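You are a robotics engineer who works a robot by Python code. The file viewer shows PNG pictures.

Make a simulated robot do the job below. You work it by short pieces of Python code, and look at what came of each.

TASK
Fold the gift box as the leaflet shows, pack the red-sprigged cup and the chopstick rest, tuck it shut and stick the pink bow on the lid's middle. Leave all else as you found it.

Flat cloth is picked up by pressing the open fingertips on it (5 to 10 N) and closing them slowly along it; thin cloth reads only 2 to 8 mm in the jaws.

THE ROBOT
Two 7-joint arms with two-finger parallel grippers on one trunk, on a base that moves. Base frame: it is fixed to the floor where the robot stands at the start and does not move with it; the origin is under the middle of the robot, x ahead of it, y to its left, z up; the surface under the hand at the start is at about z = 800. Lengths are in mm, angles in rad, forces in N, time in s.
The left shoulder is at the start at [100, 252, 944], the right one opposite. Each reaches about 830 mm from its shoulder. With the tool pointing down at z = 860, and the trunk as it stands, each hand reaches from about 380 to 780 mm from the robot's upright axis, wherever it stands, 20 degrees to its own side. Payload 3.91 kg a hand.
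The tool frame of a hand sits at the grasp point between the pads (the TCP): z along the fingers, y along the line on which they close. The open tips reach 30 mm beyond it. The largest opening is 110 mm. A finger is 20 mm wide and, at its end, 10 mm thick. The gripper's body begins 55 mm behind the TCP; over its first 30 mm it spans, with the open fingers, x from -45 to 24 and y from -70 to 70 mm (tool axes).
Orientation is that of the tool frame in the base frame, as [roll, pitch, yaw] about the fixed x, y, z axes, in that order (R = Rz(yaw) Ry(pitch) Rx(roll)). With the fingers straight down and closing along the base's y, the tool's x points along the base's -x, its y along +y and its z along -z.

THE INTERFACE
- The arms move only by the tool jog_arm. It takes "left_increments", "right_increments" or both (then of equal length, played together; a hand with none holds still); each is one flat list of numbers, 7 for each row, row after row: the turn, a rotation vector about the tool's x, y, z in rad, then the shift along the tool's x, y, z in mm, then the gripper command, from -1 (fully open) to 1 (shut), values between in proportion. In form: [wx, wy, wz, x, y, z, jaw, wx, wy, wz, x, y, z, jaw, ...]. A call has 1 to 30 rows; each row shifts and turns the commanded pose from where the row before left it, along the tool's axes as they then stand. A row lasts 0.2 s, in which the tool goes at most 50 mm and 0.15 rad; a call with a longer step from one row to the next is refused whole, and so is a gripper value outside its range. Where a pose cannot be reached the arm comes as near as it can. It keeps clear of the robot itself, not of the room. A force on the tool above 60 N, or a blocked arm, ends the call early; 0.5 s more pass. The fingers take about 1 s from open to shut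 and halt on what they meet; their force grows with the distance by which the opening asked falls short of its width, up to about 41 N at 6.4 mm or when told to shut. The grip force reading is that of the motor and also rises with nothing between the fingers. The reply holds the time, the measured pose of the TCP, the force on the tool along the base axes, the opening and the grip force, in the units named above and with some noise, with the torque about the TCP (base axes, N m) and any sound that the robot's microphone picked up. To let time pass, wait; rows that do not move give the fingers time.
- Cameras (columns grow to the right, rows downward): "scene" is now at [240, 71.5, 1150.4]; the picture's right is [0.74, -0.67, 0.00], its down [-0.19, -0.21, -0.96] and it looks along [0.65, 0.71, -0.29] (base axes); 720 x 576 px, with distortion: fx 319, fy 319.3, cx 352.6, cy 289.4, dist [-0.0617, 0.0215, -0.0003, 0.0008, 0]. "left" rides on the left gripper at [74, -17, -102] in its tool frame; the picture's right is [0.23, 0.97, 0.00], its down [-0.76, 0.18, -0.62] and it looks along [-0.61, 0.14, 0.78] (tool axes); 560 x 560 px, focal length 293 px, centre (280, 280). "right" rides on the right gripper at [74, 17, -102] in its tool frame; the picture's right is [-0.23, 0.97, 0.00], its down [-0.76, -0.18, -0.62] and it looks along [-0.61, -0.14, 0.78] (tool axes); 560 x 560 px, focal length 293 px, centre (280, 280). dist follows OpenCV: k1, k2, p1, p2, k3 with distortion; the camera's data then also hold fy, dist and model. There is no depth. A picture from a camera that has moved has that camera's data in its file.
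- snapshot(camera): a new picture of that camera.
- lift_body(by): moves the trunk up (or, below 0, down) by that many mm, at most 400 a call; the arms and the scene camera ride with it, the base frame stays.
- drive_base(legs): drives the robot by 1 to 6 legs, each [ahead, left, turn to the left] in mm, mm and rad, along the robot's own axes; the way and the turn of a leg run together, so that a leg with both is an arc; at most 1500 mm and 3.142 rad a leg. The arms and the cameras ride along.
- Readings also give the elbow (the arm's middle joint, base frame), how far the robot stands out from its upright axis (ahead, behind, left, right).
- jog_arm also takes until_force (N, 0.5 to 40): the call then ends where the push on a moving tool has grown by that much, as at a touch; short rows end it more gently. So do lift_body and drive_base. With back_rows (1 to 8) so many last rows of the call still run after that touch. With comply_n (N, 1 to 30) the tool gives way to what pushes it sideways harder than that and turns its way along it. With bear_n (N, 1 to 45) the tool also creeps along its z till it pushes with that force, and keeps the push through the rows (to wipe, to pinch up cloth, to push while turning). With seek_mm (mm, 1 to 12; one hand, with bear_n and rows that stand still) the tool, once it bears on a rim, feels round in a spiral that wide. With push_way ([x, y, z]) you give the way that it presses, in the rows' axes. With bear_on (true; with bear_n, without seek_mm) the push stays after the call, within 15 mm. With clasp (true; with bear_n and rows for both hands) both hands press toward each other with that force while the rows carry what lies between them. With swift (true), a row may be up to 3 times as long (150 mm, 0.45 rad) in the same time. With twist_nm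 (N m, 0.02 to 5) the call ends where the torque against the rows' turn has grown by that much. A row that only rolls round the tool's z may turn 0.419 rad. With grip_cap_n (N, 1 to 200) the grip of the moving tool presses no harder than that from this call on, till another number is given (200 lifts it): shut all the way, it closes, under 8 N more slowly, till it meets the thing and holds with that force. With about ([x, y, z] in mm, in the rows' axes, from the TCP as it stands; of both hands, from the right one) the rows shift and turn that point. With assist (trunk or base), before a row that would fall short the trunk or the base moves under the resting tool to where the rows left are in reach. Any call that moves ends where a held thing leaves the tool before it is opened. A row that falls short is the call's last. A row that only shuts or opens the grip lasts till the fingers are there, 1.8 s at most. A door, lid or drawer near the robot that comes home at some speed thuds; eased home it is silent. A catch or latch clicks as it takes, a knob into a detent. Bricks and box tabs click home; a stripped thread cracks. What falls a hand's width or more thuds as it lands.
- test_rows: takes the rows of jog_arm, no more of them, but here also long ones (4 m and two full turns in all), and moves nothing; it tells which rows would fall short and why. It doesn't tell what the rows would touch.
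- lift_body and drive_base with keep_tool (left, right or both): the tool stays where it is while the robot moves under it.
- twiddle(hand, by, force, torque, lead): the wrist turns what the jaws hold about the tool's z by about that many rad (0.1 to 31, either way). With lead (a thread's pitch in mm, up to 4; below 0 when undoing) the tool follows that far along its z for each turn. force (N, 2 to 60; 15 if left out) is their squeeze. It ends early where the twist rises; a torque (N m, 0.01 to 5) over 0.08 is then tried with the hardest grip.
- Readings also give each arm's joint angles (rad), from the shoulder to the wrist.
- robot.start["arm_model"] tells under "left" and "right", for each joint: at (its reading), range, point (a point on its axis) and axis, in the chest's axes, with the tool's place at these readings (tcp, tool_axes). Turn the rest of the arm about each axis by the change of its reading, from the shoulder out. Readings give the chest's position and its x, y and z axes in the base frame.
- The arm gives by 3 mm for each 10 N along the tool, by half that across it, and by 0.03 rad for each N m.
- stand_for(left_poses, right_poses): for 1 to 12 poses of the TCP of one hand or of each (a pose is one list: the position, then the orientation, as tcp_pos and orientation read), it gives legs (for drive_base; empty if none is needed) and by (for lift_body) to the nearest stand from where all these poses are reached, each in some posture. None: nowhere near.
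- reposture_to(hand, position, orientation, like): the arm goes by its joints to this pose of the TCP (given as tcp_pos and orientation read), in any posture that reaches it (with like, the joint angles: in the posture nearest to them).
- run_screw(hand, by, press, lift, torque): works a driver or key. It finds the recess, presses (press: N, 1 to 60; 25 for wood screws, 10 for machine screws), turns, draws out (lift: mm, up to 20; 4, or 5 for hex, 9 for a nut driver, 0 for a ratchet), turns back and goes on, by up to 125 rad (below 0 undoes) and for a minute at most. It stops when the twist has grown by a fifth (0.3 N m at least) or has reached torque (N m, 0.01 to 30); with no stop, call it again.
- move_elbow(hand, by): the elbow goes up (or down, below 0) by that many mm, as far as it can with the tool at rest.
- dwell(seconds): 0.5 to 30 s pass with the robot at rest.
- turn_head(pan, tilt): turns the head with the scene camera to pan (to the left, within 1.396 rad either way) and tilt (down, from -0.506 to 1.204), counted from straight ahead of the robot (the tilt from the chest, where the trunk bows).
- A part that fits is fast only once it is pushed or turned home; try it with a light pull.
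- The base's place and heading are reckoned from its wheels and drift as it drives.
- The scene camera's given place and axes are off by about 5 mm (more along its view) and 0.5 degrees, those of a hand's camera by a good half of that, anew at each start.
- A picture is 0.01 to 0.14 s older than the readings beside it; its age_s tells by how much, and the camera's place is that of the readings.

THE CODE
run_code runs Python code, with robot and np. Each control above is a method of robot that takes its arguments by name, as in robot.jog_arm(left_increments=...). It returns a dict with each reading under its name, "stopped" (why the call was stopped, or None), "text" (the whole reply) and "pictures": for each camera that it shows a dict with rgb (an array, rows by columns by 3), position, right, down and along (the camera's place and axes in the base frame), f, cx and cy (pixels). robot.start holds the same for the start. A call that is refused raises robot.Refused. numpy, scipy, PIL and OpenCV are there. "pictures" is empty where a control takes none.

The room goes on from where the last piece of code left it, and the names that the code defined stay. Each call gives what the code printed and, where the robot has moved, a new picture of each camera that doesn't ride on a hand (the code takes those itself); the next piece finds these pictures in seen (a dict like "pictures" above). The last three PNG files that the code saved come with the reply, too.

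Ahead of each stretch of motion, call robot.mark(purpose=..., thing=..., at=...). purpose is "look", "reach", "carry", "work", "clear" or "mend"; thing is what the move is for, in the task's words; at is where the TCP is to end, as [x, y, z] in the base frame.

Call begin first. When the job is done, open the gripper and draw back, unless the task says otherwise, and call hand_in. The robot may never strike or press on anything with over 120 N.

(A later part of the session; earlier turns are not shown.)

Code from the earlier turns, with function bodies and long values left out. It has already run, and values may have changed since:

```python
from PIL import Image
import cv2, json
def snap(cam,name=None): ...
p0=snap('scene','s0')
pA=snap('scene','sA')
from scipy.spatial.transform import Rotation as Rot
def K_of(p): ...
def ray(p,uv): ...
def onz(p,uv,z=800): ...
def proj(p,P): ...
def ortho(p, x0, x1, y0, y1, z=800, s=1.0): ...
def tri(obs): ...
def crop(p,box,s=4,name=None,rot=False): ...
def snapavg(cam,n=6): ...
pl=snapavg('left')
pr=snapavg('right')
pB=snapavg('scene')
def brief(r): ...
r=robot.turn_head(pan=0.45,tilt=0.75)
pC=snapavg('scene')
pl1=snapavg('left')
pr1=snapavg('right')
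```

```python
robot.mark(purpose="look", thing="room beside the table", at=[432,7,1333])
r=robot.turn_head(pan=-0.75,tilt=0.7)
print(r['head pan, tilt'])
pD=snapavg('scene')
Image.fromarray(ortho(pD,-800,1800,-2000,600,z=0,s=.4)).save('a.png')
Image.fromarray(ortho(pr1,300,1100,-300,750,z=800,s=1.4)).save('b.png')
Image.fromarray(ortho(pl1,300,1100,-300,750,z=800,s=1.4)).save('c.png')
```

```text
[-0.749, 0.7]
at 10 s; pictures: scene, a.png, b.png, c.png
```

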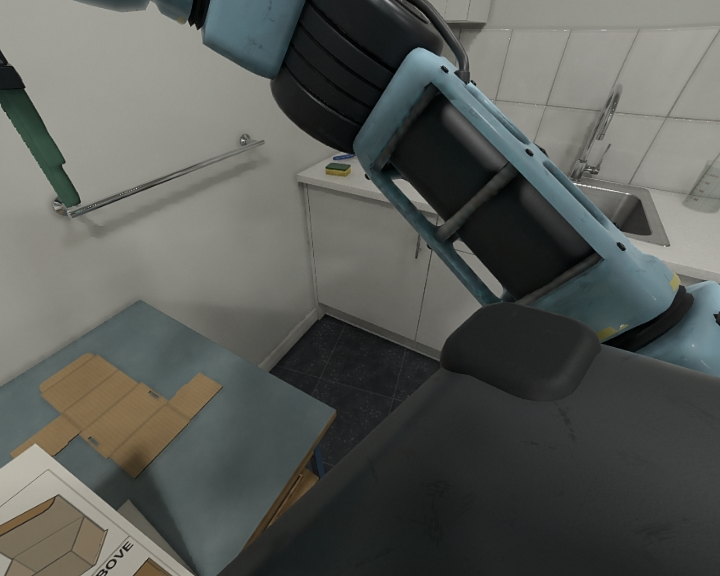

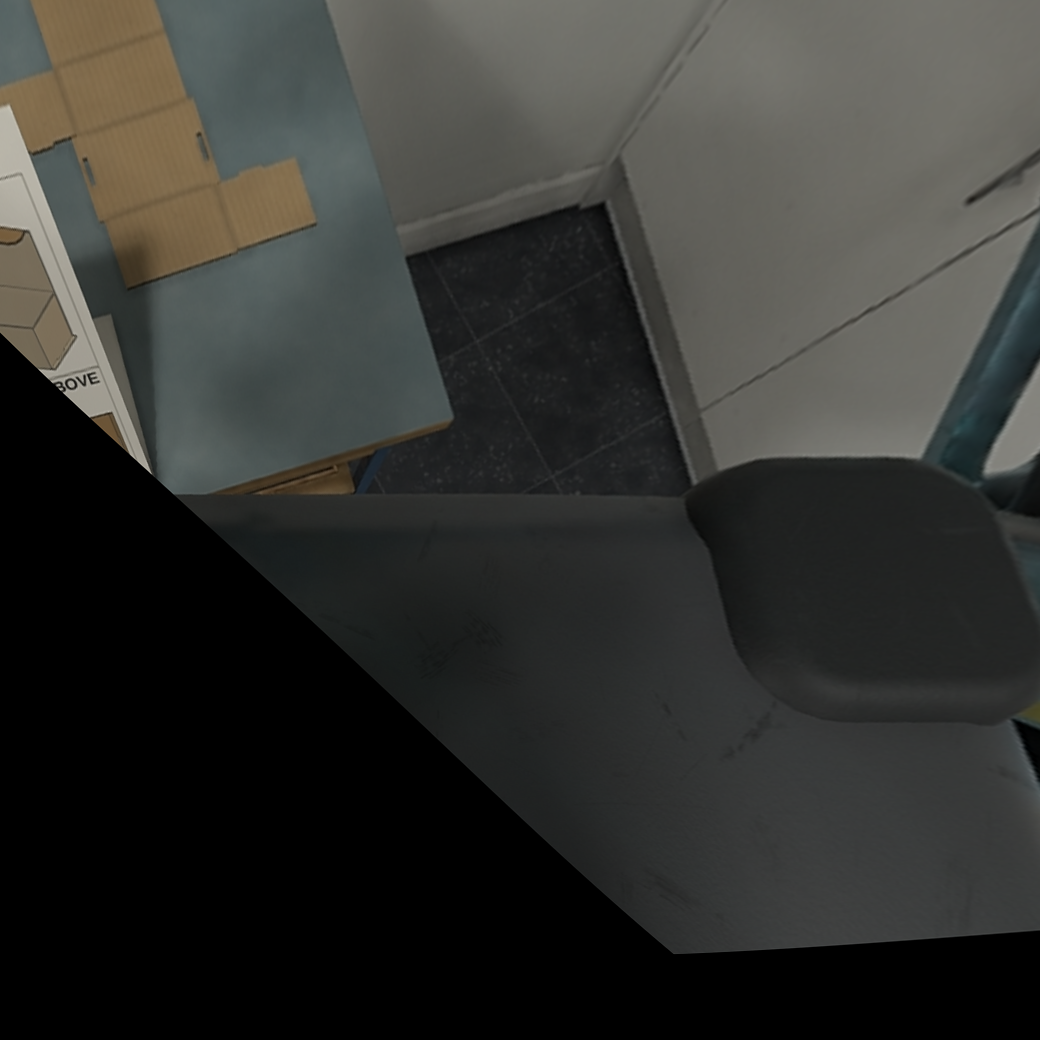

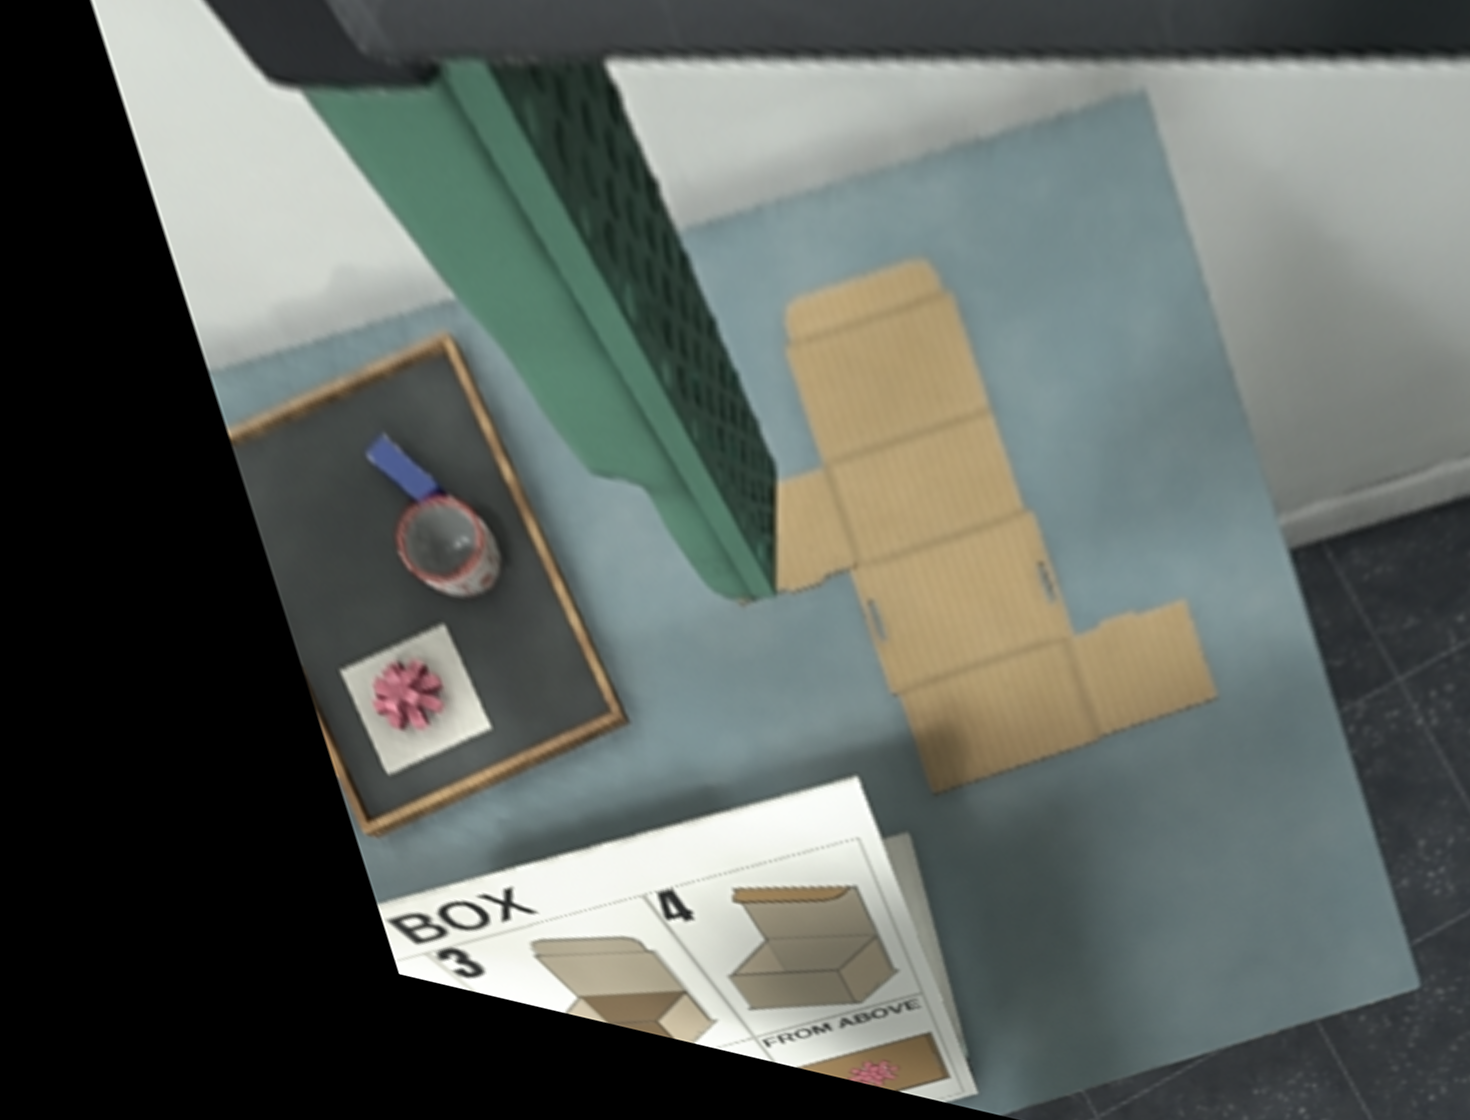

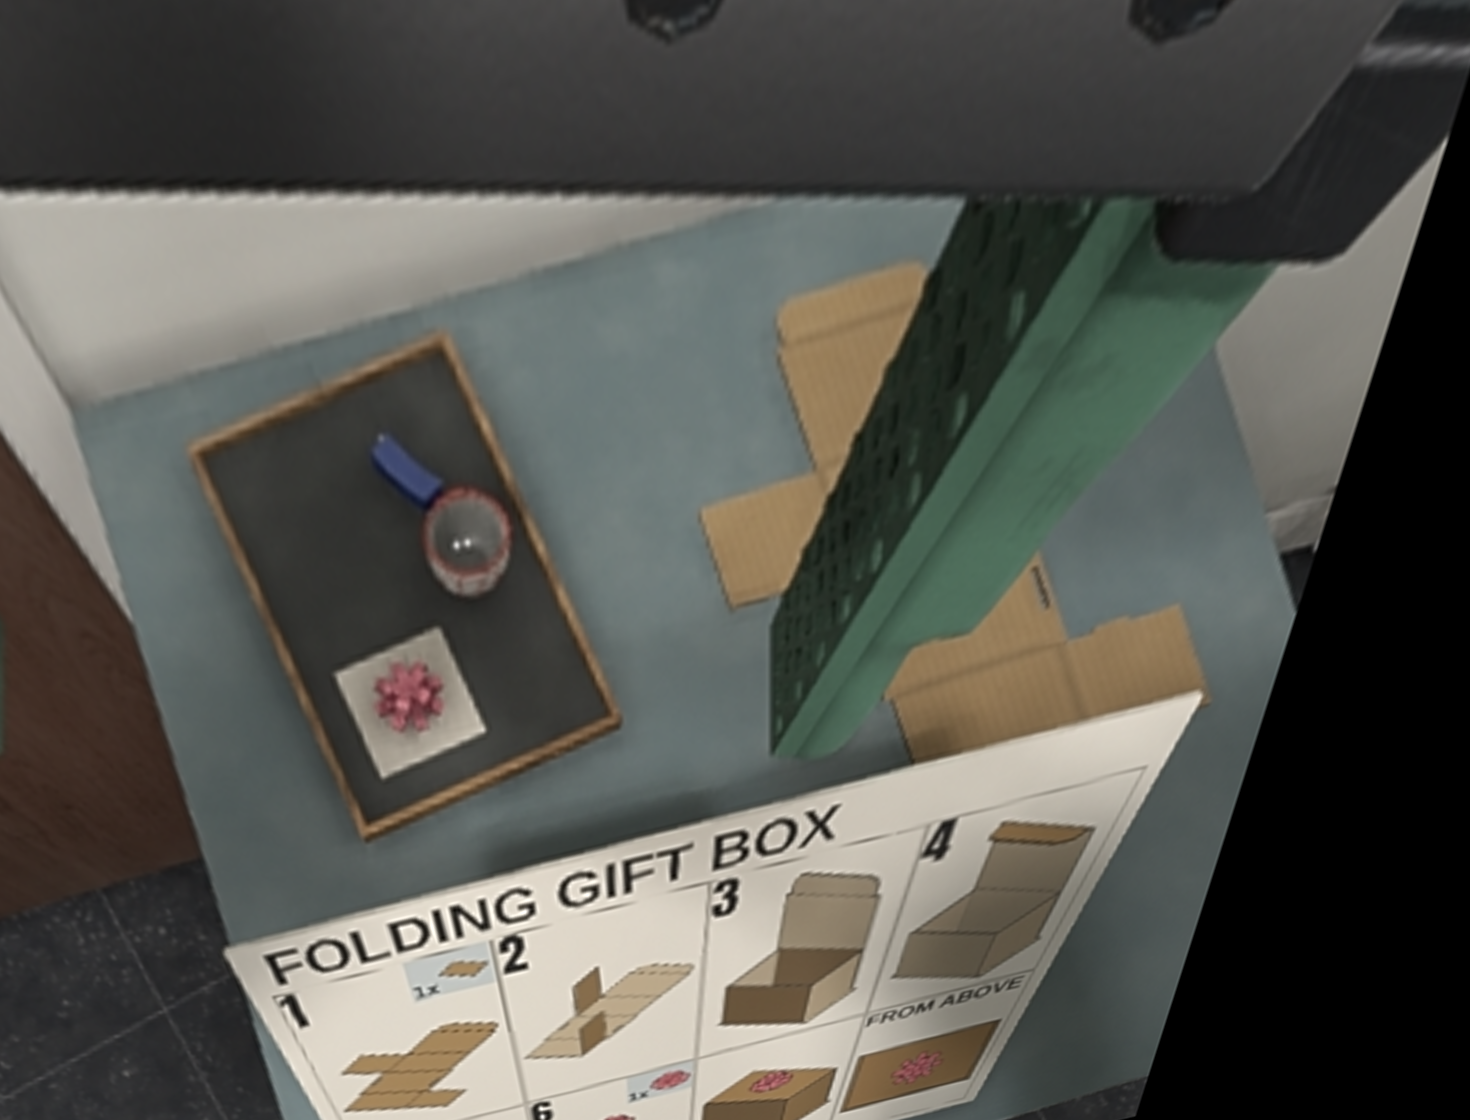

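```python
crop(pr1,(235,135,405,295),8,'a')
crop(pD,(0,340,235,490),6,'b')
crop(pC,(370,255,525,390),9,'c')
```

```text
at 10 s; pictures: a.png, b.png, c.png
```

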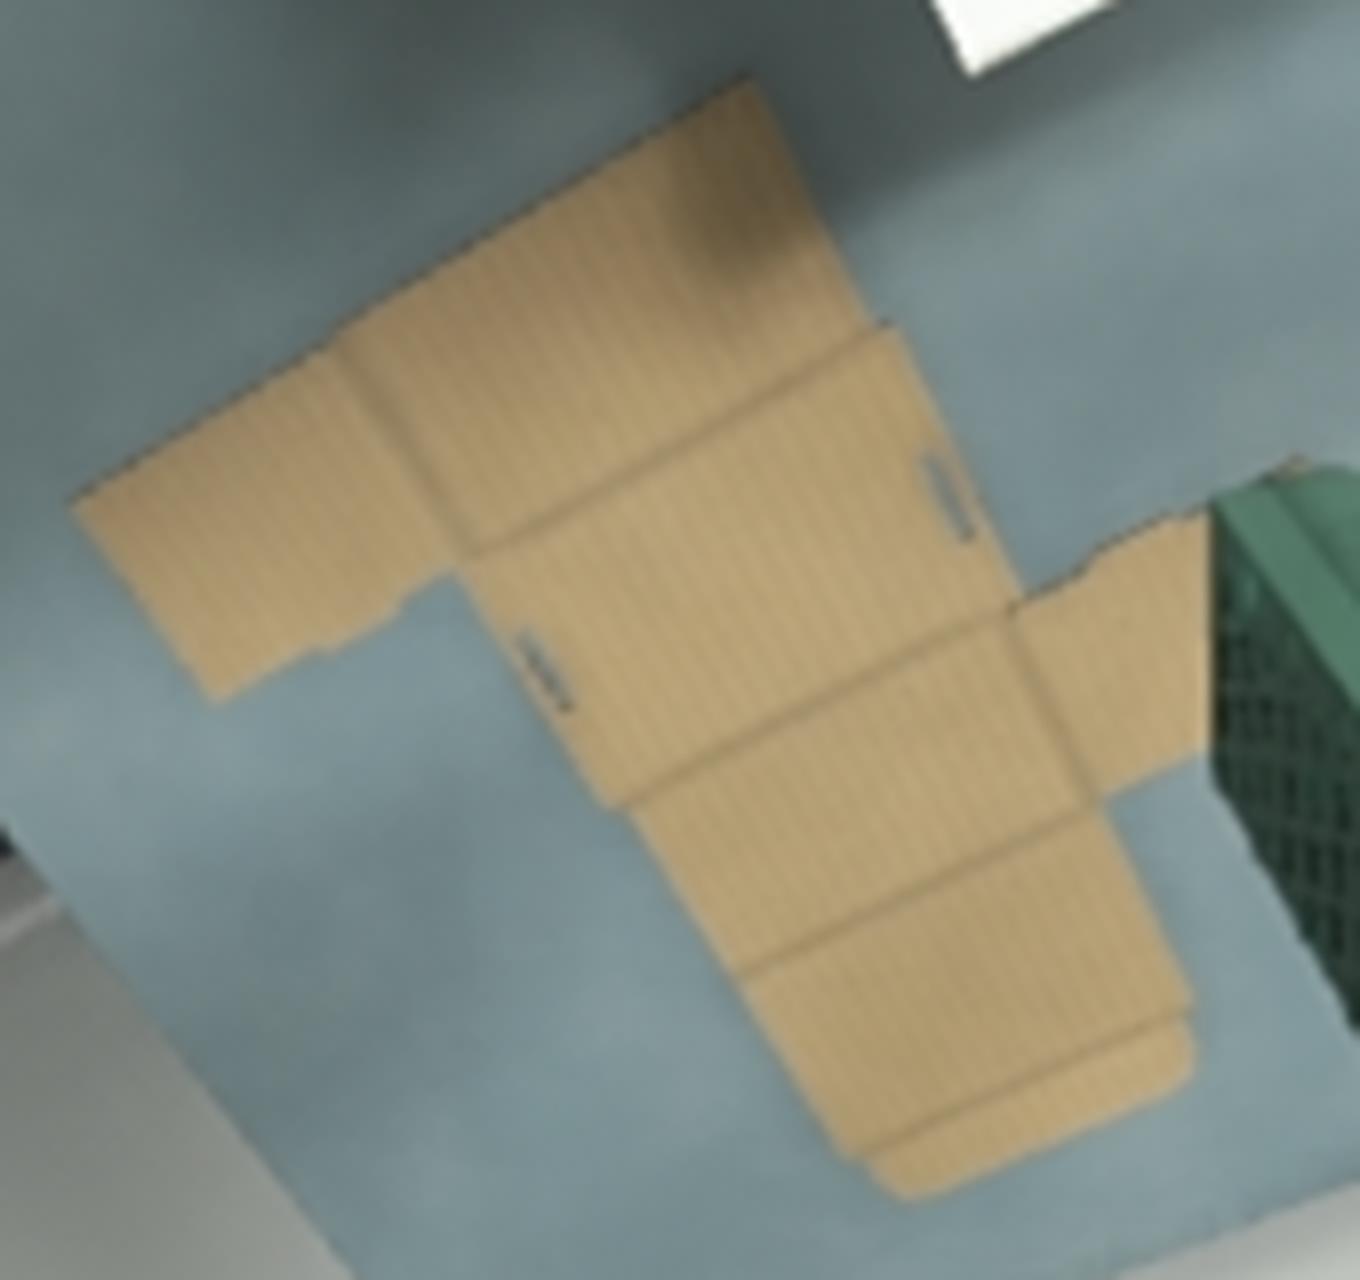

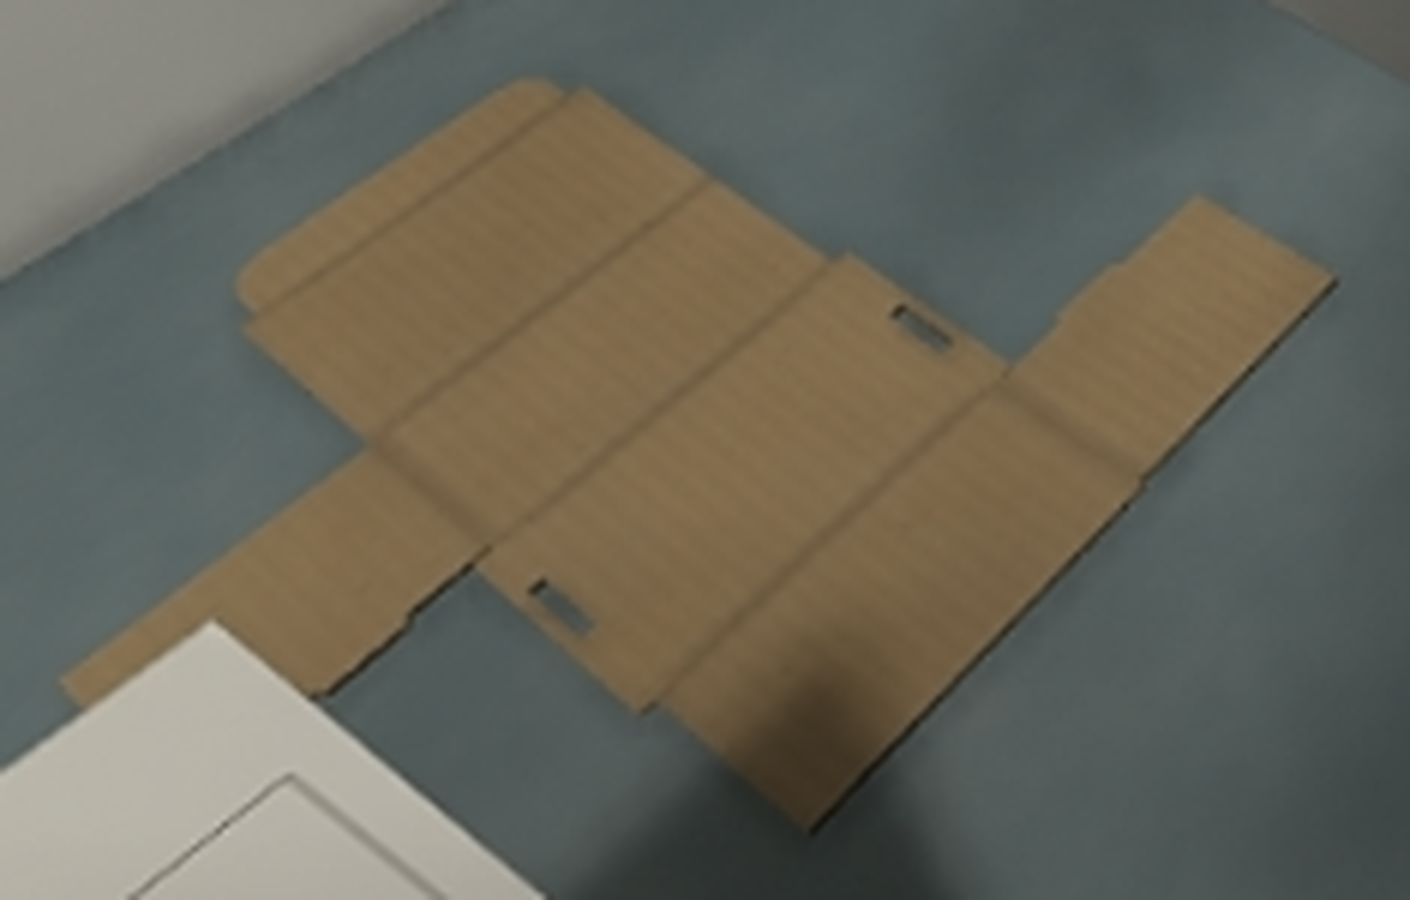

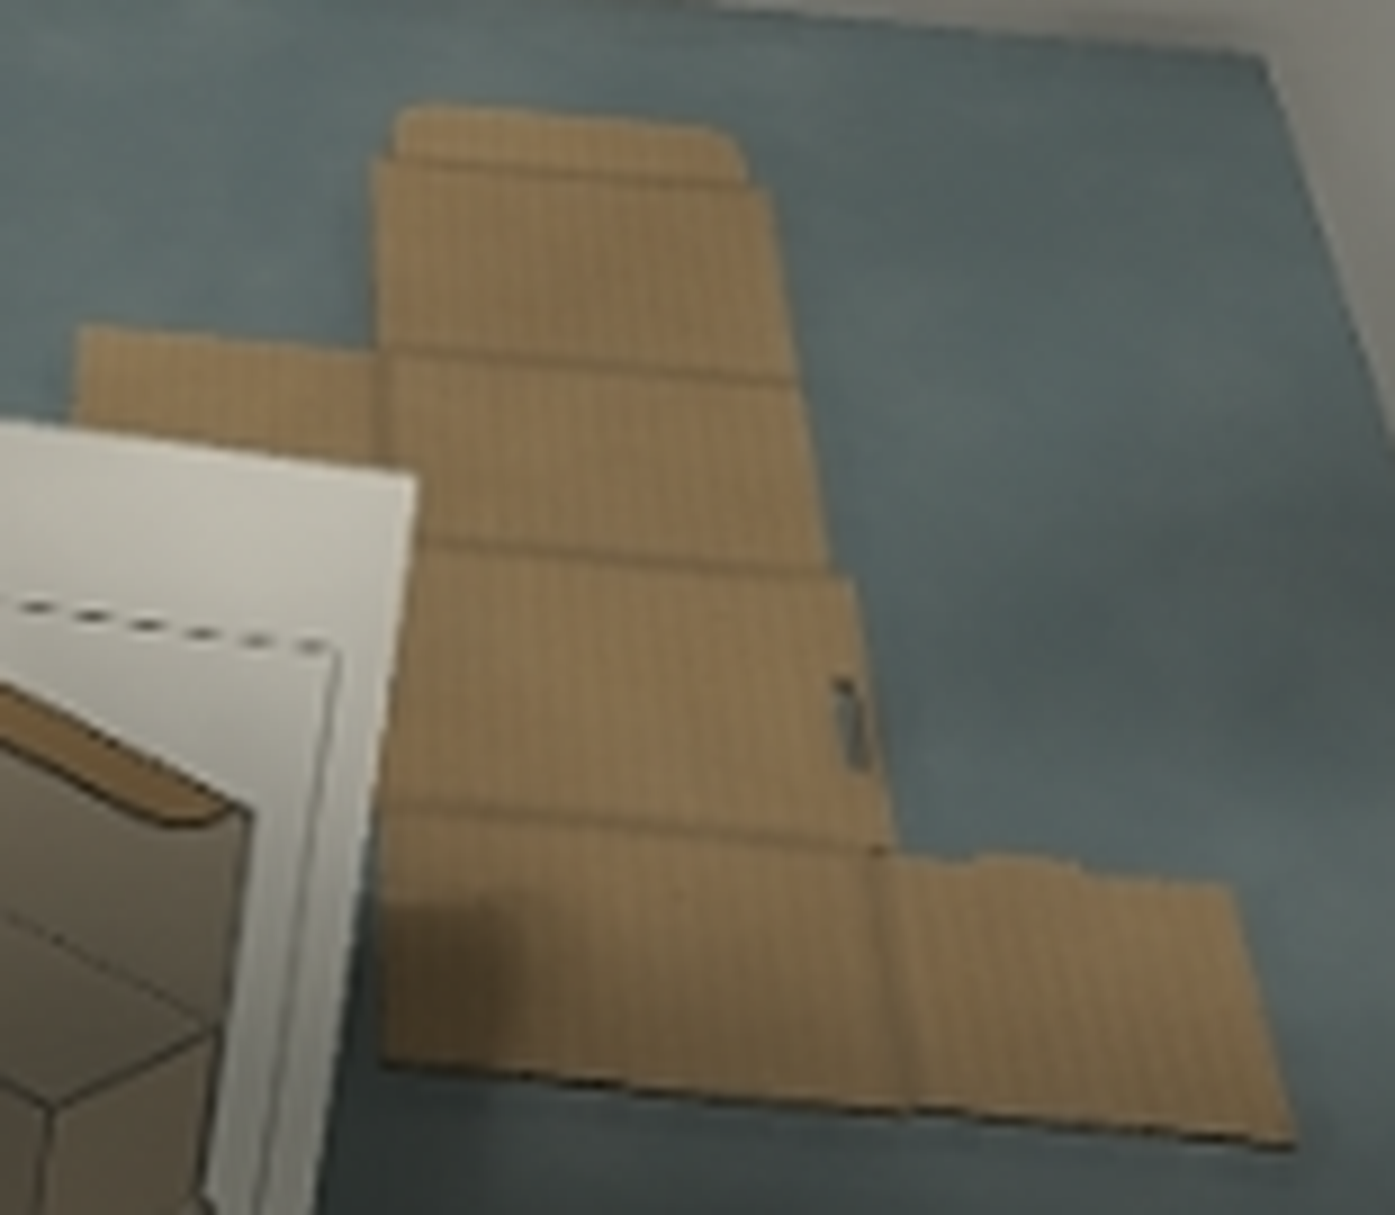

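```python
from scipy.optimize import least_squares
def un(box,s,d,rot=False):
    o={}
    for k,(x,y) in d.items():
        if rot: o[k]=(box[2]-x/s-.5, box[3]-y/s-.5)
        else: o[k]=(box[0]+x/s-.5, box[1]+y/s-.5)
    return o
def unortho(p,x1,y1,s,d,z=800):
    return {k:tuple(proj(p,[[x1-b/s,y1-a/s,z]])[0]) for k,(a,b) in d.items()}
V=[]
V.append(('right',pr,un((210,180,440,340),6,dict(FL=(511,839),FA=(989,579),A1=(1277,423),A2=(1114,240),BFL=(366,594),BBR=(696,147),SL=(317,428),SR=(764,273)),True)))
V.append(('scene',pB,un((200,260,460,440),5.5,dict(FL=(453,873),FA=(974,738),A1=(1295,645),A2=(1163,477),BFL=(391,645),BBR=(790,351),SL=(395,511),SR=(823,454),LL=(335,179),LR=(655,128),WR=(714,238)))))
V.append(('right',pr1,un((235,135,405,295),8,dict(FL=(750,75),FA=(332,342),A1=(69,506),A2=(217,704),BFL=(892,323),BBR=(611,811),SL=(948,495),SR=(545,673),LL=(1196,1006),LR=(848,1164),WR=(740,980),B2=(1300,458),LFR=(971,77)))))
V[-1][2].update(unortho(pr1,1100,750,1.4,dict(T1=(449,333),T2=(630,720),T3=(372,837),P1=(444,624),P2=(493,728),P3=(389,774),P4=(340,669),TC1=(1419,986),TC2=(1144,90))))
V.append(('scene',pD,un((0,340,235,490),6,dict(FL=(808,831),FA=(1143,483),A1=(1337,277),A2=(1199,193),BFL=(640,712),BBR=(848,252),SL=(562,606),SR=(923,328),LL=(241,328),LR=(585,86),WR=(714,177),B1=(59,683),LFR=(213,620)))))
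V.append(('scene',pC,un((370,255,525,390),9,dict(FL=(383,1060),FA=(912,1108),A1=(1297,1141),A2=(1230,887),BBR=(853,577),SR=(852,725),LL=(371,157),LR=(770,188),WR=(802,384),B1=(78,324),LFR=(417,474)))))
V[-1][2].update(un((0,0,720,576),2,dict(TC1=(1191,1045),TC2=(1021,522),T1=(682,498),LFL=(320,547),T4=(554,496),TC3=(528,479))))
V.append(('left',pl1,unortho(pl1,1100,750,1.4,dict(T1=(446,332),T2=(622,722),T3=(366,840),T4=(188,447),P1=(439,628),P2=(487,731),P3=(383,778),P4=(334,674),B1=(700,511),B2=(734,608),A2=(1179,604),BFL=(885,697),LL=(778,350),LFR=(1200,691),LFL=(225,946),TC3=(74,408)))))
CAL={c:np.zeros(6) for c in('scene','left','right')}
def cal(p,c):
    R=np.array([p['right'],p['down'],p['along']],float).T
    u,_,vt=np.linalg.svd(R);R=u@vt
    q=dict(p); q['position']=np.array(p['position'])+R@c[:3]
    R2=R@Rot.from_rotvec(c[3:]).as_matrix()
    q['right'],q['down'],q['along']=R2.T
    return q
def bundle(V):
    names=sorted({k for _,_,d in V for k in d if sum(k in e for _,_,e in V)>1})
    X0=np.array([tri([(p,d[k]) for c,p,d in V if k in d])[0] for k in names])
    cams=['scene','left','right']
    def f(x):
        C={c:x[6*i:6*i+6] for i,c in enumerate(cams)}; X=x[18:].reshape(-1,3); res=[]
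        for c,p,d in V:
            ks=[k for k in d if k in names]
            res.append(((proj(cal(p,C[c]),X[[names.index(k) for k in ks]])-np.array([d[k] for k in ks]))/0.35).ravel())
        for c in cams:
            s=1 if c=='scene' else .6
            res.append(C[c]/(s*np.array([4,4,6,.007,.007,.007])))
        return np.concatenate(res)
    s=least_squares(f,np.r_[np.zeros(18),X0.ravel()],x_scale='jac',loss='soft_l1')
    return {c:s.x[6*i:6*i+6] for i,c in enumerate(cams)},dict(zip(names,s.x[18:].reshape(-1,3))),np.sqrt(np.mean(s.fun**2))
CAL,PT,e=bundle(V)
np.set_printoptions(precision=4); print(CAL,e); np.set_printoptions(precision=1)
d=PT['TC2']-PT['TC1']; th=np.arctan2(d[1],d[0]); print(np.degrees(th))
RT=Rot.from_euler('z',th).as_matrix(); OT=PT['TC1']*[1,1,0]
def toT(P): return (np.array(P)-OT)@RT
def frT(P): return np.array(P)@RT.T+OT
for k,v in PT.items(): print(k,v,toT(v))
print(toT([0,0,0]))
print('rail',toT(tri([(pC,(537,170)),(pD,(72,214)),(pB,(362,139))])[0]),toT(tri([(pD,(263,142)),(pB,(591,131))])[0]))
print('counter corner',toT(tri([(pD,(297,175)),(pB,(603,199))])[0]))
print('leaflet foot',toT(onz(pC,[(392,476)])),toT(onz(pB,[(263,438)])))
```

```text
{'scene': array([ 0.8834,  3.9064,  3.9135, -0.0005, -0.0002,  0.0025]), 'left': array([ 0.6091,  2.9503,  1.3706, -0.0006, -0.0026, -0.0028]), 'right': array([ 0.9062, -0.0403, -4.027 , -0.0027,  0.0012,  0.0021])} 0.5087735303532643
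17.054220193048476
A1 [ 601.9 -116.3  804.5] [240.1  78.2 804.5]
A2 [673.6 -93.8 802.1] [315.3  78.7 802.1]
B1 [739.8 249.2 801.4] [479.2 387.1 801.4]
B2 [670.6 224.5 799.9] [405.8 383.8 799.9]
BBR [736.6  16.  803.4] [407.7 165.1 803.4]
BFL [606.1 116.  800.8] [312.4 299.  800.8]
FA [574.2 -32.3 802. ] [238.3 166.6 802. ]
FL [532.5  85.7 804.1] [233.1 291.7 804.1]
LFL [ 360.2  504.2 1061. ] [ 191.1  742.2 1061. ]
LFR [ 468.    93.4 1063. ] [ 173.6  317.9 1063. ]
LL [855.4 193.5 801.2] [573.4 300.  801.2]
LR [895.9  73.8 801.4] [577.  173.7 801.4]
P1 [654.5 435.6 803.5] [452.3 590.4 803.5]
P2 [580.8 401.3 802.7] [371.8 579.2 802.7]
P3 [547.5 475.4 802.9] [361.7 659.8 802.9]
P4 [622.6 510.6 802.7] [443.8 671.5 802.7]
SL [657.  126.  803.8] [363.9 293.7 803.8]
SR [685.8   4.9 801.2] [355.9 169.4 801.2]
T1 [861.2 430.  807.2] [648.3 524.4 807.2]
T2 [588.  304.6 799.7] [350.3 484.6 799.7]
T3 [502.5 487.2 803.7] [322.1 684.2 803.7]
T4 [775.8 611.2 811.1] [619.8 722.7 811.1]
TC1 [ 395.2 -261.5  802.3] [  0.    0.  802.3]
TC2 [1035.6  -65.   804.8] [669.8   0.  804.8]
TC3 [820.9 701.7 789.9] [689.5 796.  789.9]
WR [809.7  45.3 801.6] [486.2 171.7 801.6]
[-301.2  365.9    0. ]
rail [ 669.7   36.2 1092.4] [ 613.3 -541.2 1110.9]
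counter corner [ 683.7 -777.2  911.2]
leaflet foot [[ 25.5 320.4 800. ]] [[217.4 317.4 800. ]]
at 10 s; pictures: none, as the robot has not moved
```

```python
AM=robot.start['arm_model']
def rotv(a,t):
    a=np.asarray(a,float);a=a/np.linalg.norm(a);K=np.array([[0,-a[2],a[1]],[a[2],0,-a[0]],[-a[1],a[0],0]]);return np.eye(3)+np.sin(t)*K+(1-np.cos(t))*K@K
AMn={h:{k:np.array(v,float) for k,v in AM[h].items()} for h in AM}
def fk(h,q):
    m=AMn[h];R=np.eye(3);t=np.zeros(3);P=[];A=[]
    for i in range(7):
        p=m['point'][i];P.append(R@p+t);A.append(R@m['axis'][i])
        Ri=rotv(m['axis'][i],q[i]-m['at'][i]); t=t+R@(p-Ri@p); R=R@Ri
    return R@m['tcp']+t, R@m['tool_axes'].T, np.array(P), np.array(A)
S=r
def chest(S): return np.array(S['chest position']),np.array(S['chest axes']).T
for h in('left','right'):
    cp,cR=chest(S);p,R,P,A=fk(h,S[h+'_joint angles']);print(cR@p+cp,S[h+'_tcp_pos'],cR@P[3]+cp,S[h+'_elbow']);print((cR@R).round(2).tolist())
    p,R,P,A=fk(h,np.zeros(7));print(p,P,A,R)
def ik(h,p,R,q0,it=60,qn=None):
    m=AMn[h];q=np.array(q0,float);lo,hi=m['range'].T
    for i in range(it):
        pp,RR,P,A=fk(h,q)
        e=np.r_[(p-pp)/300,Rot.from_matrix(R@RR.T).as_rotvec()]
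        if np.linalg.norm(e)<5e-4: break
        J=np.r_[np.cross(A,pp-P).T/300,A.T]
        w=np.ones(7)
        for k in range(2):
            Jw=J*w; dq=w*(Jw.T@np.linalg.solve(Jw@Jw.T+1e-3*np.eye(6),e))
            bad=((q<=lo+1e-6)&(dq<0))|((q>=hi-1e-6)&(dq>0))
            if not bad.any(): break
            w[bad]=0
        dq*=min(1,.4/(np.abs(dq).max()+1e-9)); q=np.clip(q+dq,lo,hi)
    return q,np.linalg.norm(e)
def rpy(R): return Rot.from_matrix(R).as_euler('xyz').tolist()
def Rzx(z,x):
    z=np.array(z,float);z/=np.linalg.norm(z);x=np.array(x,float);x=x-z*(x@z);x/=np.linalg.norm(x);return np.c_[x,np.cross(z,x),z]
for nm,P in dict(cup=(488,555,845),rest=(560,585,835),bow=(409,629,840),box=(360,230,850)).items():
    pose=list(frT(P))+rpy(RT@Rzx([0,0,-1],[0,-1,0]))
    for h in('left','right'):
        print(nm,h,robot.stand_for(**{h+'_poses':[pose]})['text'])
```

```text
[ 334.8  397.3 1335.1] [334.4, 397.1, 1334.4] [  56.5  501.5 1441.7] [57.3, 500.2, 1441.6]
[[-1.0, -0.0, 0.0], [-0.0, 1.0, 0.0], [-0.0, 0.0, -1.0]]
[  20.   251.9 -830. ] [[  20.   182.     0. ]
 [  20.   252.     0. ]
 [  20.   252.   -99.9]
 [  50.   252.  -332.8]
 [  19.9  252.  -431.1]
 [  19.9  252.  -640. ]
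 [  19.9  251.9 -695. ]] [[ 0. -1.  0.]
 [ 1.  0.  0.]
 [ 0.  0.  1.]
 [ 0. -1. -0.]
 [-0.  0.  1.]
 [ 0. -1.  0.]
 [-0.  0.  1.]] [[-1. -0.  0.]
 [-0.  1. -0.]
 [-0.  0. -1.]]
[ 432.5    6.7 1335.1] [432.2, 6.7, 1335.2] [ 325.6 -246.7 1384.8] [327.7, -248.2, 1385.5]
[[-1.0, 0.0, 0.0], [0.0, 1.0, -0.0], [-0.0, -0.0, -1.0]]
[  20.2 -252.1 -830. ] [[  20.  -182.     0. ]
 [  20.  -252.     0. ]
 [  20.  -252.   -99.9]
 [  50.  -252.1 -332.8]
 [  20.  -252.1 -431.1]
 [  20.1 -252.1 -640. ]
 [  20.1 -252.1 -695. ]] [[ 0. -1.  0.]
 [-1.  0.  0.]
 [ 0. -0. -1.]
 [ 0. -1.  0.]
 [ 0. -0. -1.]
 [ 0. -1. -0.]
 [ 0. -0. -1.]] [[-1. -0.  0.]
 [-0.  1. -0.]
 [-0. -0. -1.]]
cup left legs: [[0.0, 150.0, 0.0], [0.0, 0.0, -0.524]]
by: -200.0
cup right legs: [[0.0, 75.0, 0.0], [0.0, 0.0, 1.571]]
by: -200.0
rest left legs: [[0.0, 150.0, 0.0], [0.0, 0.0, -0.524]]
by: -300.0
rest right legs: [[225.0, 825.0, 0.0]]
by: -100.0
bow left legs: [[0.0, 0.0, -0.262]]
by: -200.0
bow right legs: [[0.0, 150.0, 0.0], [0.0, 0.0, 1.047]]
by: -100.0
box left legs: [[0.0, 0.0, -0.524]]
by: -100.0
box right legs: [[0.0, 75.0, 0.0], [0.0, 0.0, 0.524]]
by: -200.0
at 10 s; pictures: scene
```

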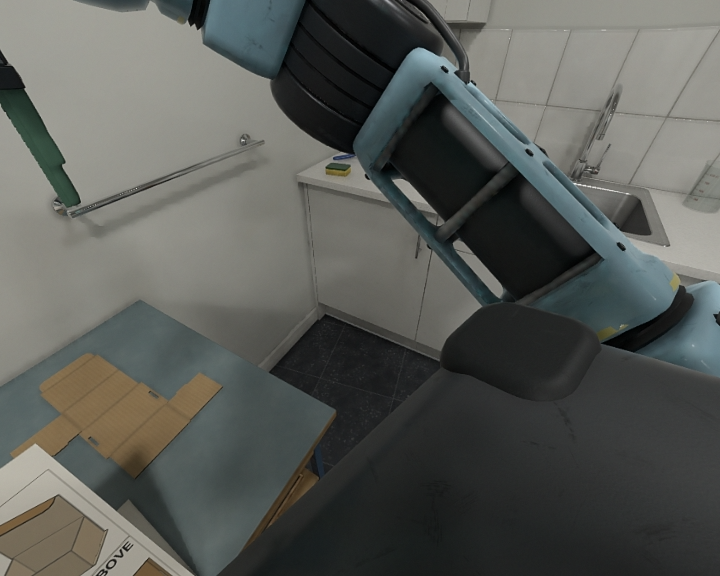

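```python
robot.mark(purpose="look", thing="room beside the table", at=[432,7,1333])
r=robot.turn_head(pan=-1.39,tilt=0.45)
pE=snap('scene','a')
r=robot.turn_head(pan=1.39,tilt=0.4)
pF=snap('scene'); S=r
print(r['head pan, tilt'])
print(robot.test_rows(right_increments=[0,0,0,0,0,100,-1])['text'])
```

```text
[1.391, 0.398]
every row is in reach
at 14 s; pictures: scene, a.png
```

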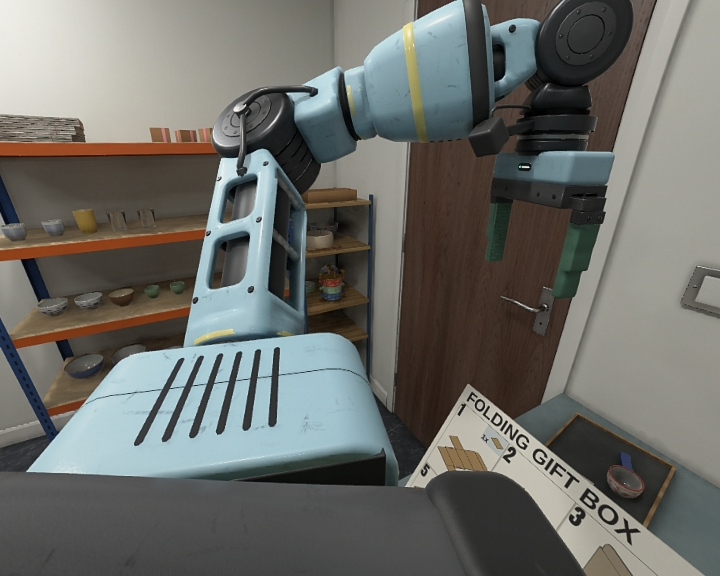

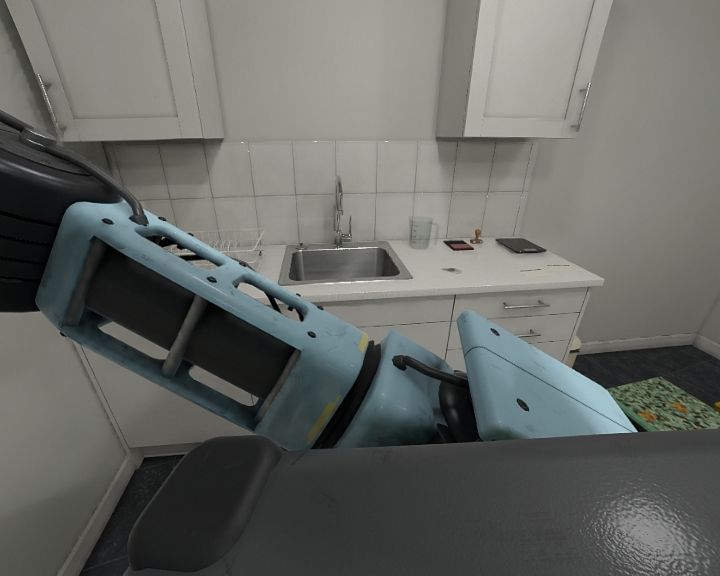

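```python
print('counter edge',toT(onz(pE,[(603,280),(450,289),(310,296)],911)))
print('wall corner',toT(onz(pE,[(697,345),(140,468),(660,378),(640,430)],0)))
crop(pE,(540,280,720,460),5,'a')
def chestT(st):
    u,v,hd,z=st
    pitch=np.interp(z,[752,956.3,1226.4,1270],[0.95,0.676,0.285,0.2]); x=np.interp(z,[752,956.3,1226.4,1270],[120,84.6,15.6,0])
    Rb=rotv([0,0,1],np.radians(hd))
    return np.array([u,v,z])+Rb@[x,0,0], Rb@rotv([0,1,0],pitch)
def aik(h,p,R,n=72):
    """all postures (chest frame) sampled over the elbow's circle"""
    sg=1 if h=='left' else -1; Sh=np.array([20,252*sg,0.]); W=p-190*R[:,2]; d=W-Sh; D=np.linalg.norm(d)
    a=np.hypot(333,30);b=np.hypot(307,30);c=(D*D-a*a-b*b)/(2*a*b)
    if abs(c)>1: return []
    q4=np.arccos(c)+np.arctan2(30,333)+np.arctan2(30,307)
    R4=rotv([0,-1,0],q4); w0=np.array([30,0,-333.])+R4@[-30,0,-307.]
    R0=Rot.align_vectors([d/D],[w0/D])[0].as_matrix(); lo,hi=AMn[h]['range'].T; out=[]
    wrap=lambda x:(x+np.pi)%(2*np.pi)-np.pi
    for ps in np.linspace(0,2*np.pi,n,endpoint=False):
        Rs=rotv(d,ps)@R0; e=Rot.from_matrix(Rs).as_euler('YXZ')
        f=Rot.from_matrix((Rs@R4).T@R@np.diag([-1,1,-1])).as_euler('ZYZ')
        for e_ in(e,wrap(np.array([e[0]+np.pi,np.pi-e[1],e[2]+np.pi]))):
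            for f_ in(f,wrap(np.array([f[0]+np.pi,-f[1],f[2]+np.pi]))):
                q=np.array([-e_[0],sg*e_[1],e_[2],q4,f_[0],-f_[1],f_[2]])
                if (q>=lo).all() and (q<=hi).all(): out.append((q,Sh+Rs@[30,0,-333.]))
    return out
def lean(a,cam=1):
    """tool leaning by a degrees toward +u (table axes), closing along v; cam=+1: camera on the +u side"""
    a=np.radians(a); return Rzx([-np.sin(a),0,-np.cos(a)],cam*np.array([np.cos(a),0,-np.sin(a)]))
def evalpose(st,h,tip,R,nm=''):
    cp,cR=chestT(st); p=np.array(tip)-30*R[:,2]
    sol=aik(h,cR.T@(p-cp),cR.T@R)
    W=p-190*R[:,2]
    s=f'{nm:10s}{h[0]} W={W.round()} D={np.linalg.norm(cR.T@(W-cp)-[20,252*(1 if h=="left" else -1),0]):.0f}'
    for sg in(1,-1):
        ss=[(q,cR@e+cp) for q,e in sol if q[5]*sg>0 and (cR@e+cp)[2]>880]
        if not ss: s+=f'\n    q6{sg:+d}: none'; continue
        lo,hi=AMn[h]['range'].T; m=[np.minimum(q-lo,hi-q).min() for q,e in ss]; c=[np.sum(((q-(lo+hi)/2)/(hi-lo)*2)**4) for q,e in ss]; i=int(np.argmin(c)); E=np.array([e for q,e in ss])
        s+=f'\n    q6{sg:+d}: n={len(ss)} Ez {E[:,2].min():.0f}..{E[:,2].max():.0f} Eu<={E[:,0].max():.0f} best q={np.round(ss[i][0],2).tolist()} E={ss[i][1].round()}'
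    print(s)
du,dv=-160,-70
st=(20,-360,75,1080)
D_=np.array([du,dv,0])
for nm,h,tip,R in [('press','left',np.array([335,232,803]),lean(-50,1)),('hold','left',D_+[335,232,803],lean(-50,1)),
   ('B0','right',D_+[425,331,800],lean(50,-1)),('B1','right',D_+[425,215,885],lean(50,-1)),('hold','right',D_+[385,222,803],lean(50,-1)),
   ('A0','left',D_+[293,133,800],lean(-50,1)),('3a0','left',D_+[275,169,865],lean(-70,1)),('3a1','left',D_+[375,169,840],lean(20,1)),
   ('3b0','right',D_+[445,295,865],lean(70,-1)),('3b1','right',D_+[345,295,840],lean(-20,-1)),
   ('tuck0','right',D_+[407,205,983],Rzx([0,1,0],[0,0,1])),('tuck1','right',D_+[393,205,962],Rzx([0,1,0],[-.8,0,-.6]))]:
    evalpose(st,h,tip,R,nm)
```

```text
counter edge [[-1406.   -779.4   911. ]
 [ -740.6  -771.6   911. ]
 [ -218.5  -774.1   911. ]]
wall corner [[-3142.5 -1378.5     0. ]
 [  662.6  -821.3     0. ]
 [-2481.1 -1086.2     0. ]
 [-1957.5  -734.      0. ]]
press     l W=[166. 232. 944.] D=604
    q6+1: n=31 Ez 897..1093 Eu<=-17 best q=[1.77, 0.01, -1.41, 0.89, -1.4, 0.74, -0.68] E=[-97.  75. 976.]
    q6-1: n=27 Ez 897..1093 Eu<=-17 best q=[1.6, -0.05, -1.01, 0.89, 1.36, -0.94, 2.45] E=[-86.  55. 935.]
hold      l W=[  6. 162. 944.] D=460
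    q6+1: n=17 Ez 893..1166 Eu<=-197 best q=[1.53, 0.56, -1.23, 1.74, -1.77, 0.83, -0.32] E=[-286.   64.  927.]
    q6-1: n=16 Ez 893..1166 Eu<=-197 best q=[1.39, 0.51, -1.04, 1.74, 1.29, -0.96, 2.78] E=[-275.   48.  893.]
B0        r W=[434. 261. 941.] D=649
    q6+1: none
    q6-1: none
B1        r W=[ 434.  145. 1026.] D=526
    q6+1: n=31 Ez 883..1185 Eu<=539 best q=[1.79, 0.68, 1.26, 1.41, 1.0, 1.32, 1.22] E=[ 533. -146. 1004.]
    q6-1: n=26 Ez 883..1185 Eu<=539 best q=[1.67, 0.64, 1.05, 1.41, -2.01, -1.42, -1.98] E=[ 522. -146.  974.]
hold      r W=[394. 152. 944.] D=536
    q6+1: n=20 Ez 888..1131 Eu<=514 best q=[1.68, 0.59, 1.32, 1.36, 1.06, 1.18, 1.29] E=[ 508. -134.  967.]
    q6-1: n=16 Ez 888..1084 Eu<=514 best q=[1.51, 0.53, 1.02, 1.36, -1.86, -1.34, -1.92] E=[ 490. -140.  925.]
A0        l W=[-36.  63. 941.] D=360
    q6+1: n=17 Ez 890..1171 Eu<=-240 best q=[1.3, 0.69, -1.12, 2.14, -2.06, 0.92, -0.06] E=[-337.   22.  890.]
    q6-1: n=14 Ez 973..1171 Eu<=-240 best q=[2.3, 0.57, -2.29, 2.14, 0.38, -0.22, -1.96] E=[-286.   94. 1119.]
3a0       l W=[-92.  99. 940.] D=369
    q6+1: n=12 Ez 882..1069 Eu<=-370 best q=[1.23, 0.83, -1.0, 2.11, -1.66, 0.57, -0.44] E=[-382.    2.  902.]
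    q6-1: n=22 Ez 882..1162 Eu<=-305 best q=[1.15, 0.79, -0.89, 2.11, 1.46, -0.65, 2.68] E=[-375.   -9.  882.]
3a1       l W=[ 290.   99. 1047.] D=593
    q6+1: n=13 Ez 1031..1149 Eu<=11 best q=[2.13, -0.27, -1.76, 0.98, -1.43, 1.78, -0.08] E=[ -11.   45. 1084.]
    q6-1: n=3 Ez 1133..1149 Eu<=11 best q=[2.32, -0.34, -2.1, 0.98, 2.09, -1.58, 2.99] E=[   3.   28. 1133.]
3b0       r W=[492. 225. 940.] D=632
    q6+1: n=41 Ez 946..1049 Eu<=445 best q=[1.76, 0.33, 1.2, 0.55, 0.73, 1.6, 1.7] E=[441. -76. 984.]
    q6-1: n=34 Ez 946..1049 Eu<=445 best q=[1.65, 0.25, 0.66, 0.55, -1.91, -1.73, -1.53] E=[424. -75. 960.]
3b1       r W=[ 110.  225. 1047.] D=607
    q6+1: n=21 Ez 992..1150 Eu<=293 best q=[2.11, -0.15, 1.76, 0.86, 1.67, 1.69, 0.84] E=[ 291.  -23. 1078.]
    q6-1: n=21 Ez 992..1150 Eu<=293 best q=[2.0, -0.14, 1.53, 0.86, -1.23, -1.8, -2.27] E=[ 293.  -23. 1051.]
tuck0     r W=[247. -85. 983.] D=288
    q6+1: n=9 Ez 886..1047 Eu<=545 best q=[1.3, 0.67, 1.11, 2.4, -2.79, 1.27, -1.19] E=[ 515. -204.  886.]
    q6-1: n=21 Ez 886..1230 Eu<=545 best q=[1.3, 0.67, 1.11, 2.4, 0.35, -1.27, 1.95] E=[ 515. -204.  886.]
tuck1     r W=[233. -85. 962.] D=297
    q6+1: n=13 Ez 888..1090 Eu<=533 best q=[1.33, 0.65, 1.23, 2.37, -2.71, 1.29, 0.95] E=[ 511. -196.  888.]
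    q6-1: n=17 Ez 888..1219 Eu<=533 best q=[1.33, 0.65, 1.23, 2.37, 0.43, -1.29, -2.2] E=[ 511. -196.  888.]
at 14 s; pictures: a.png
```

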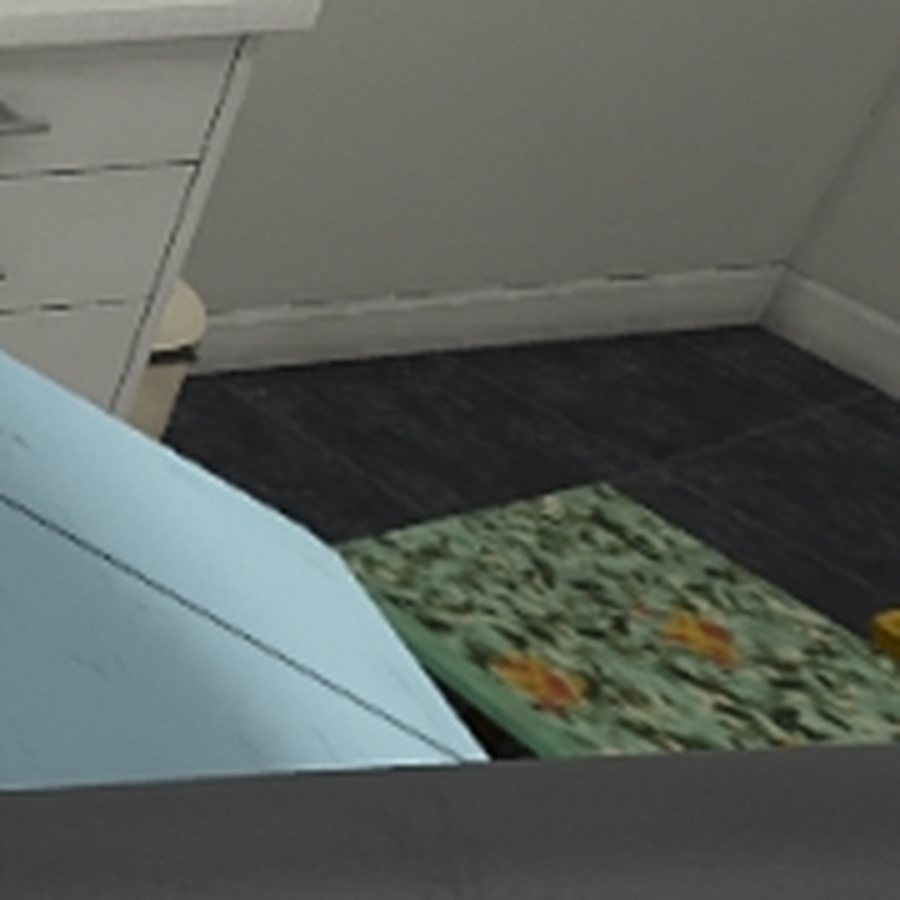

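```python
print(toT(onz(pE,[(605,389),(637,432),(661,377)],450)),toT(onz(pE,[(605,389),(637,432),(661,377)],750)))
def baseT(S):
    x,y,h=S['robot x, y, heading']; p=toT([x,y,0]); return np.array([p[0],p[1],np.degrees(h-th)])
def leg(a,b):
    t=np.radians(b[2]-a[2]); d=(rotv([0,0,1],-np.radians(a[2]))@np.r_[np.array(b[:2])-a[:2],0])[:2]
    if abs(t)>1e-4:
        Vm=np.array([[np.sin(t),-(1-np.cos(t))],[1-np.cos(t),np.sin(t)]])/t; d=np.linalg.solve(Vm,d)
    return [float(d[0]),float(d[1]),float(t)]
robot.mark(purpose="reach", thing="gift box", at=frT([83,94,1333]).tolist())
robot.turn_head(pan=0.0,tilt=0.8)
L=leg(baseT(S),(-360,0,0)); print(L)
S=robot.drive_base(legs=[L]); brief(S); print(baseT(S),S['stands out'])
snap('right','a')
```

```text
[[-1467.1  -635.8   450. ]
 [-1402.   -417.1   450. ]
 [-1791.9  -670.3   450. ]] [[-1095.9  -363.9   750. ]
 [-1050.8  -212.    750. ]
 [-1321.4  -387.8   750. ]]
[-3.6929212010427412, -371.44003104851316, 0.29865229372879887]
{'clock': 19.9, 'stopped': None, 'left_tcp_pos': [254.6, 123.5, 1335.1], 'left_orientation': [-3.14, 0.002, -2.837], 'left_force': [-0.5, -0.4, 1.0], 'left_opening': 110.1, 'right_tcp_pos': [464.2, -219.1, 1335.2], 'right_orientation': [-3.141, 0.002, -2.838], 'right_force': [-0.5, -0.5, 0.3], 'right_opening': 109.9}
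[-357.3   10.5    0.9] [478.0, 280.0, 582.0, 320.0]
at 20 s; pictures: scene, a.png
```

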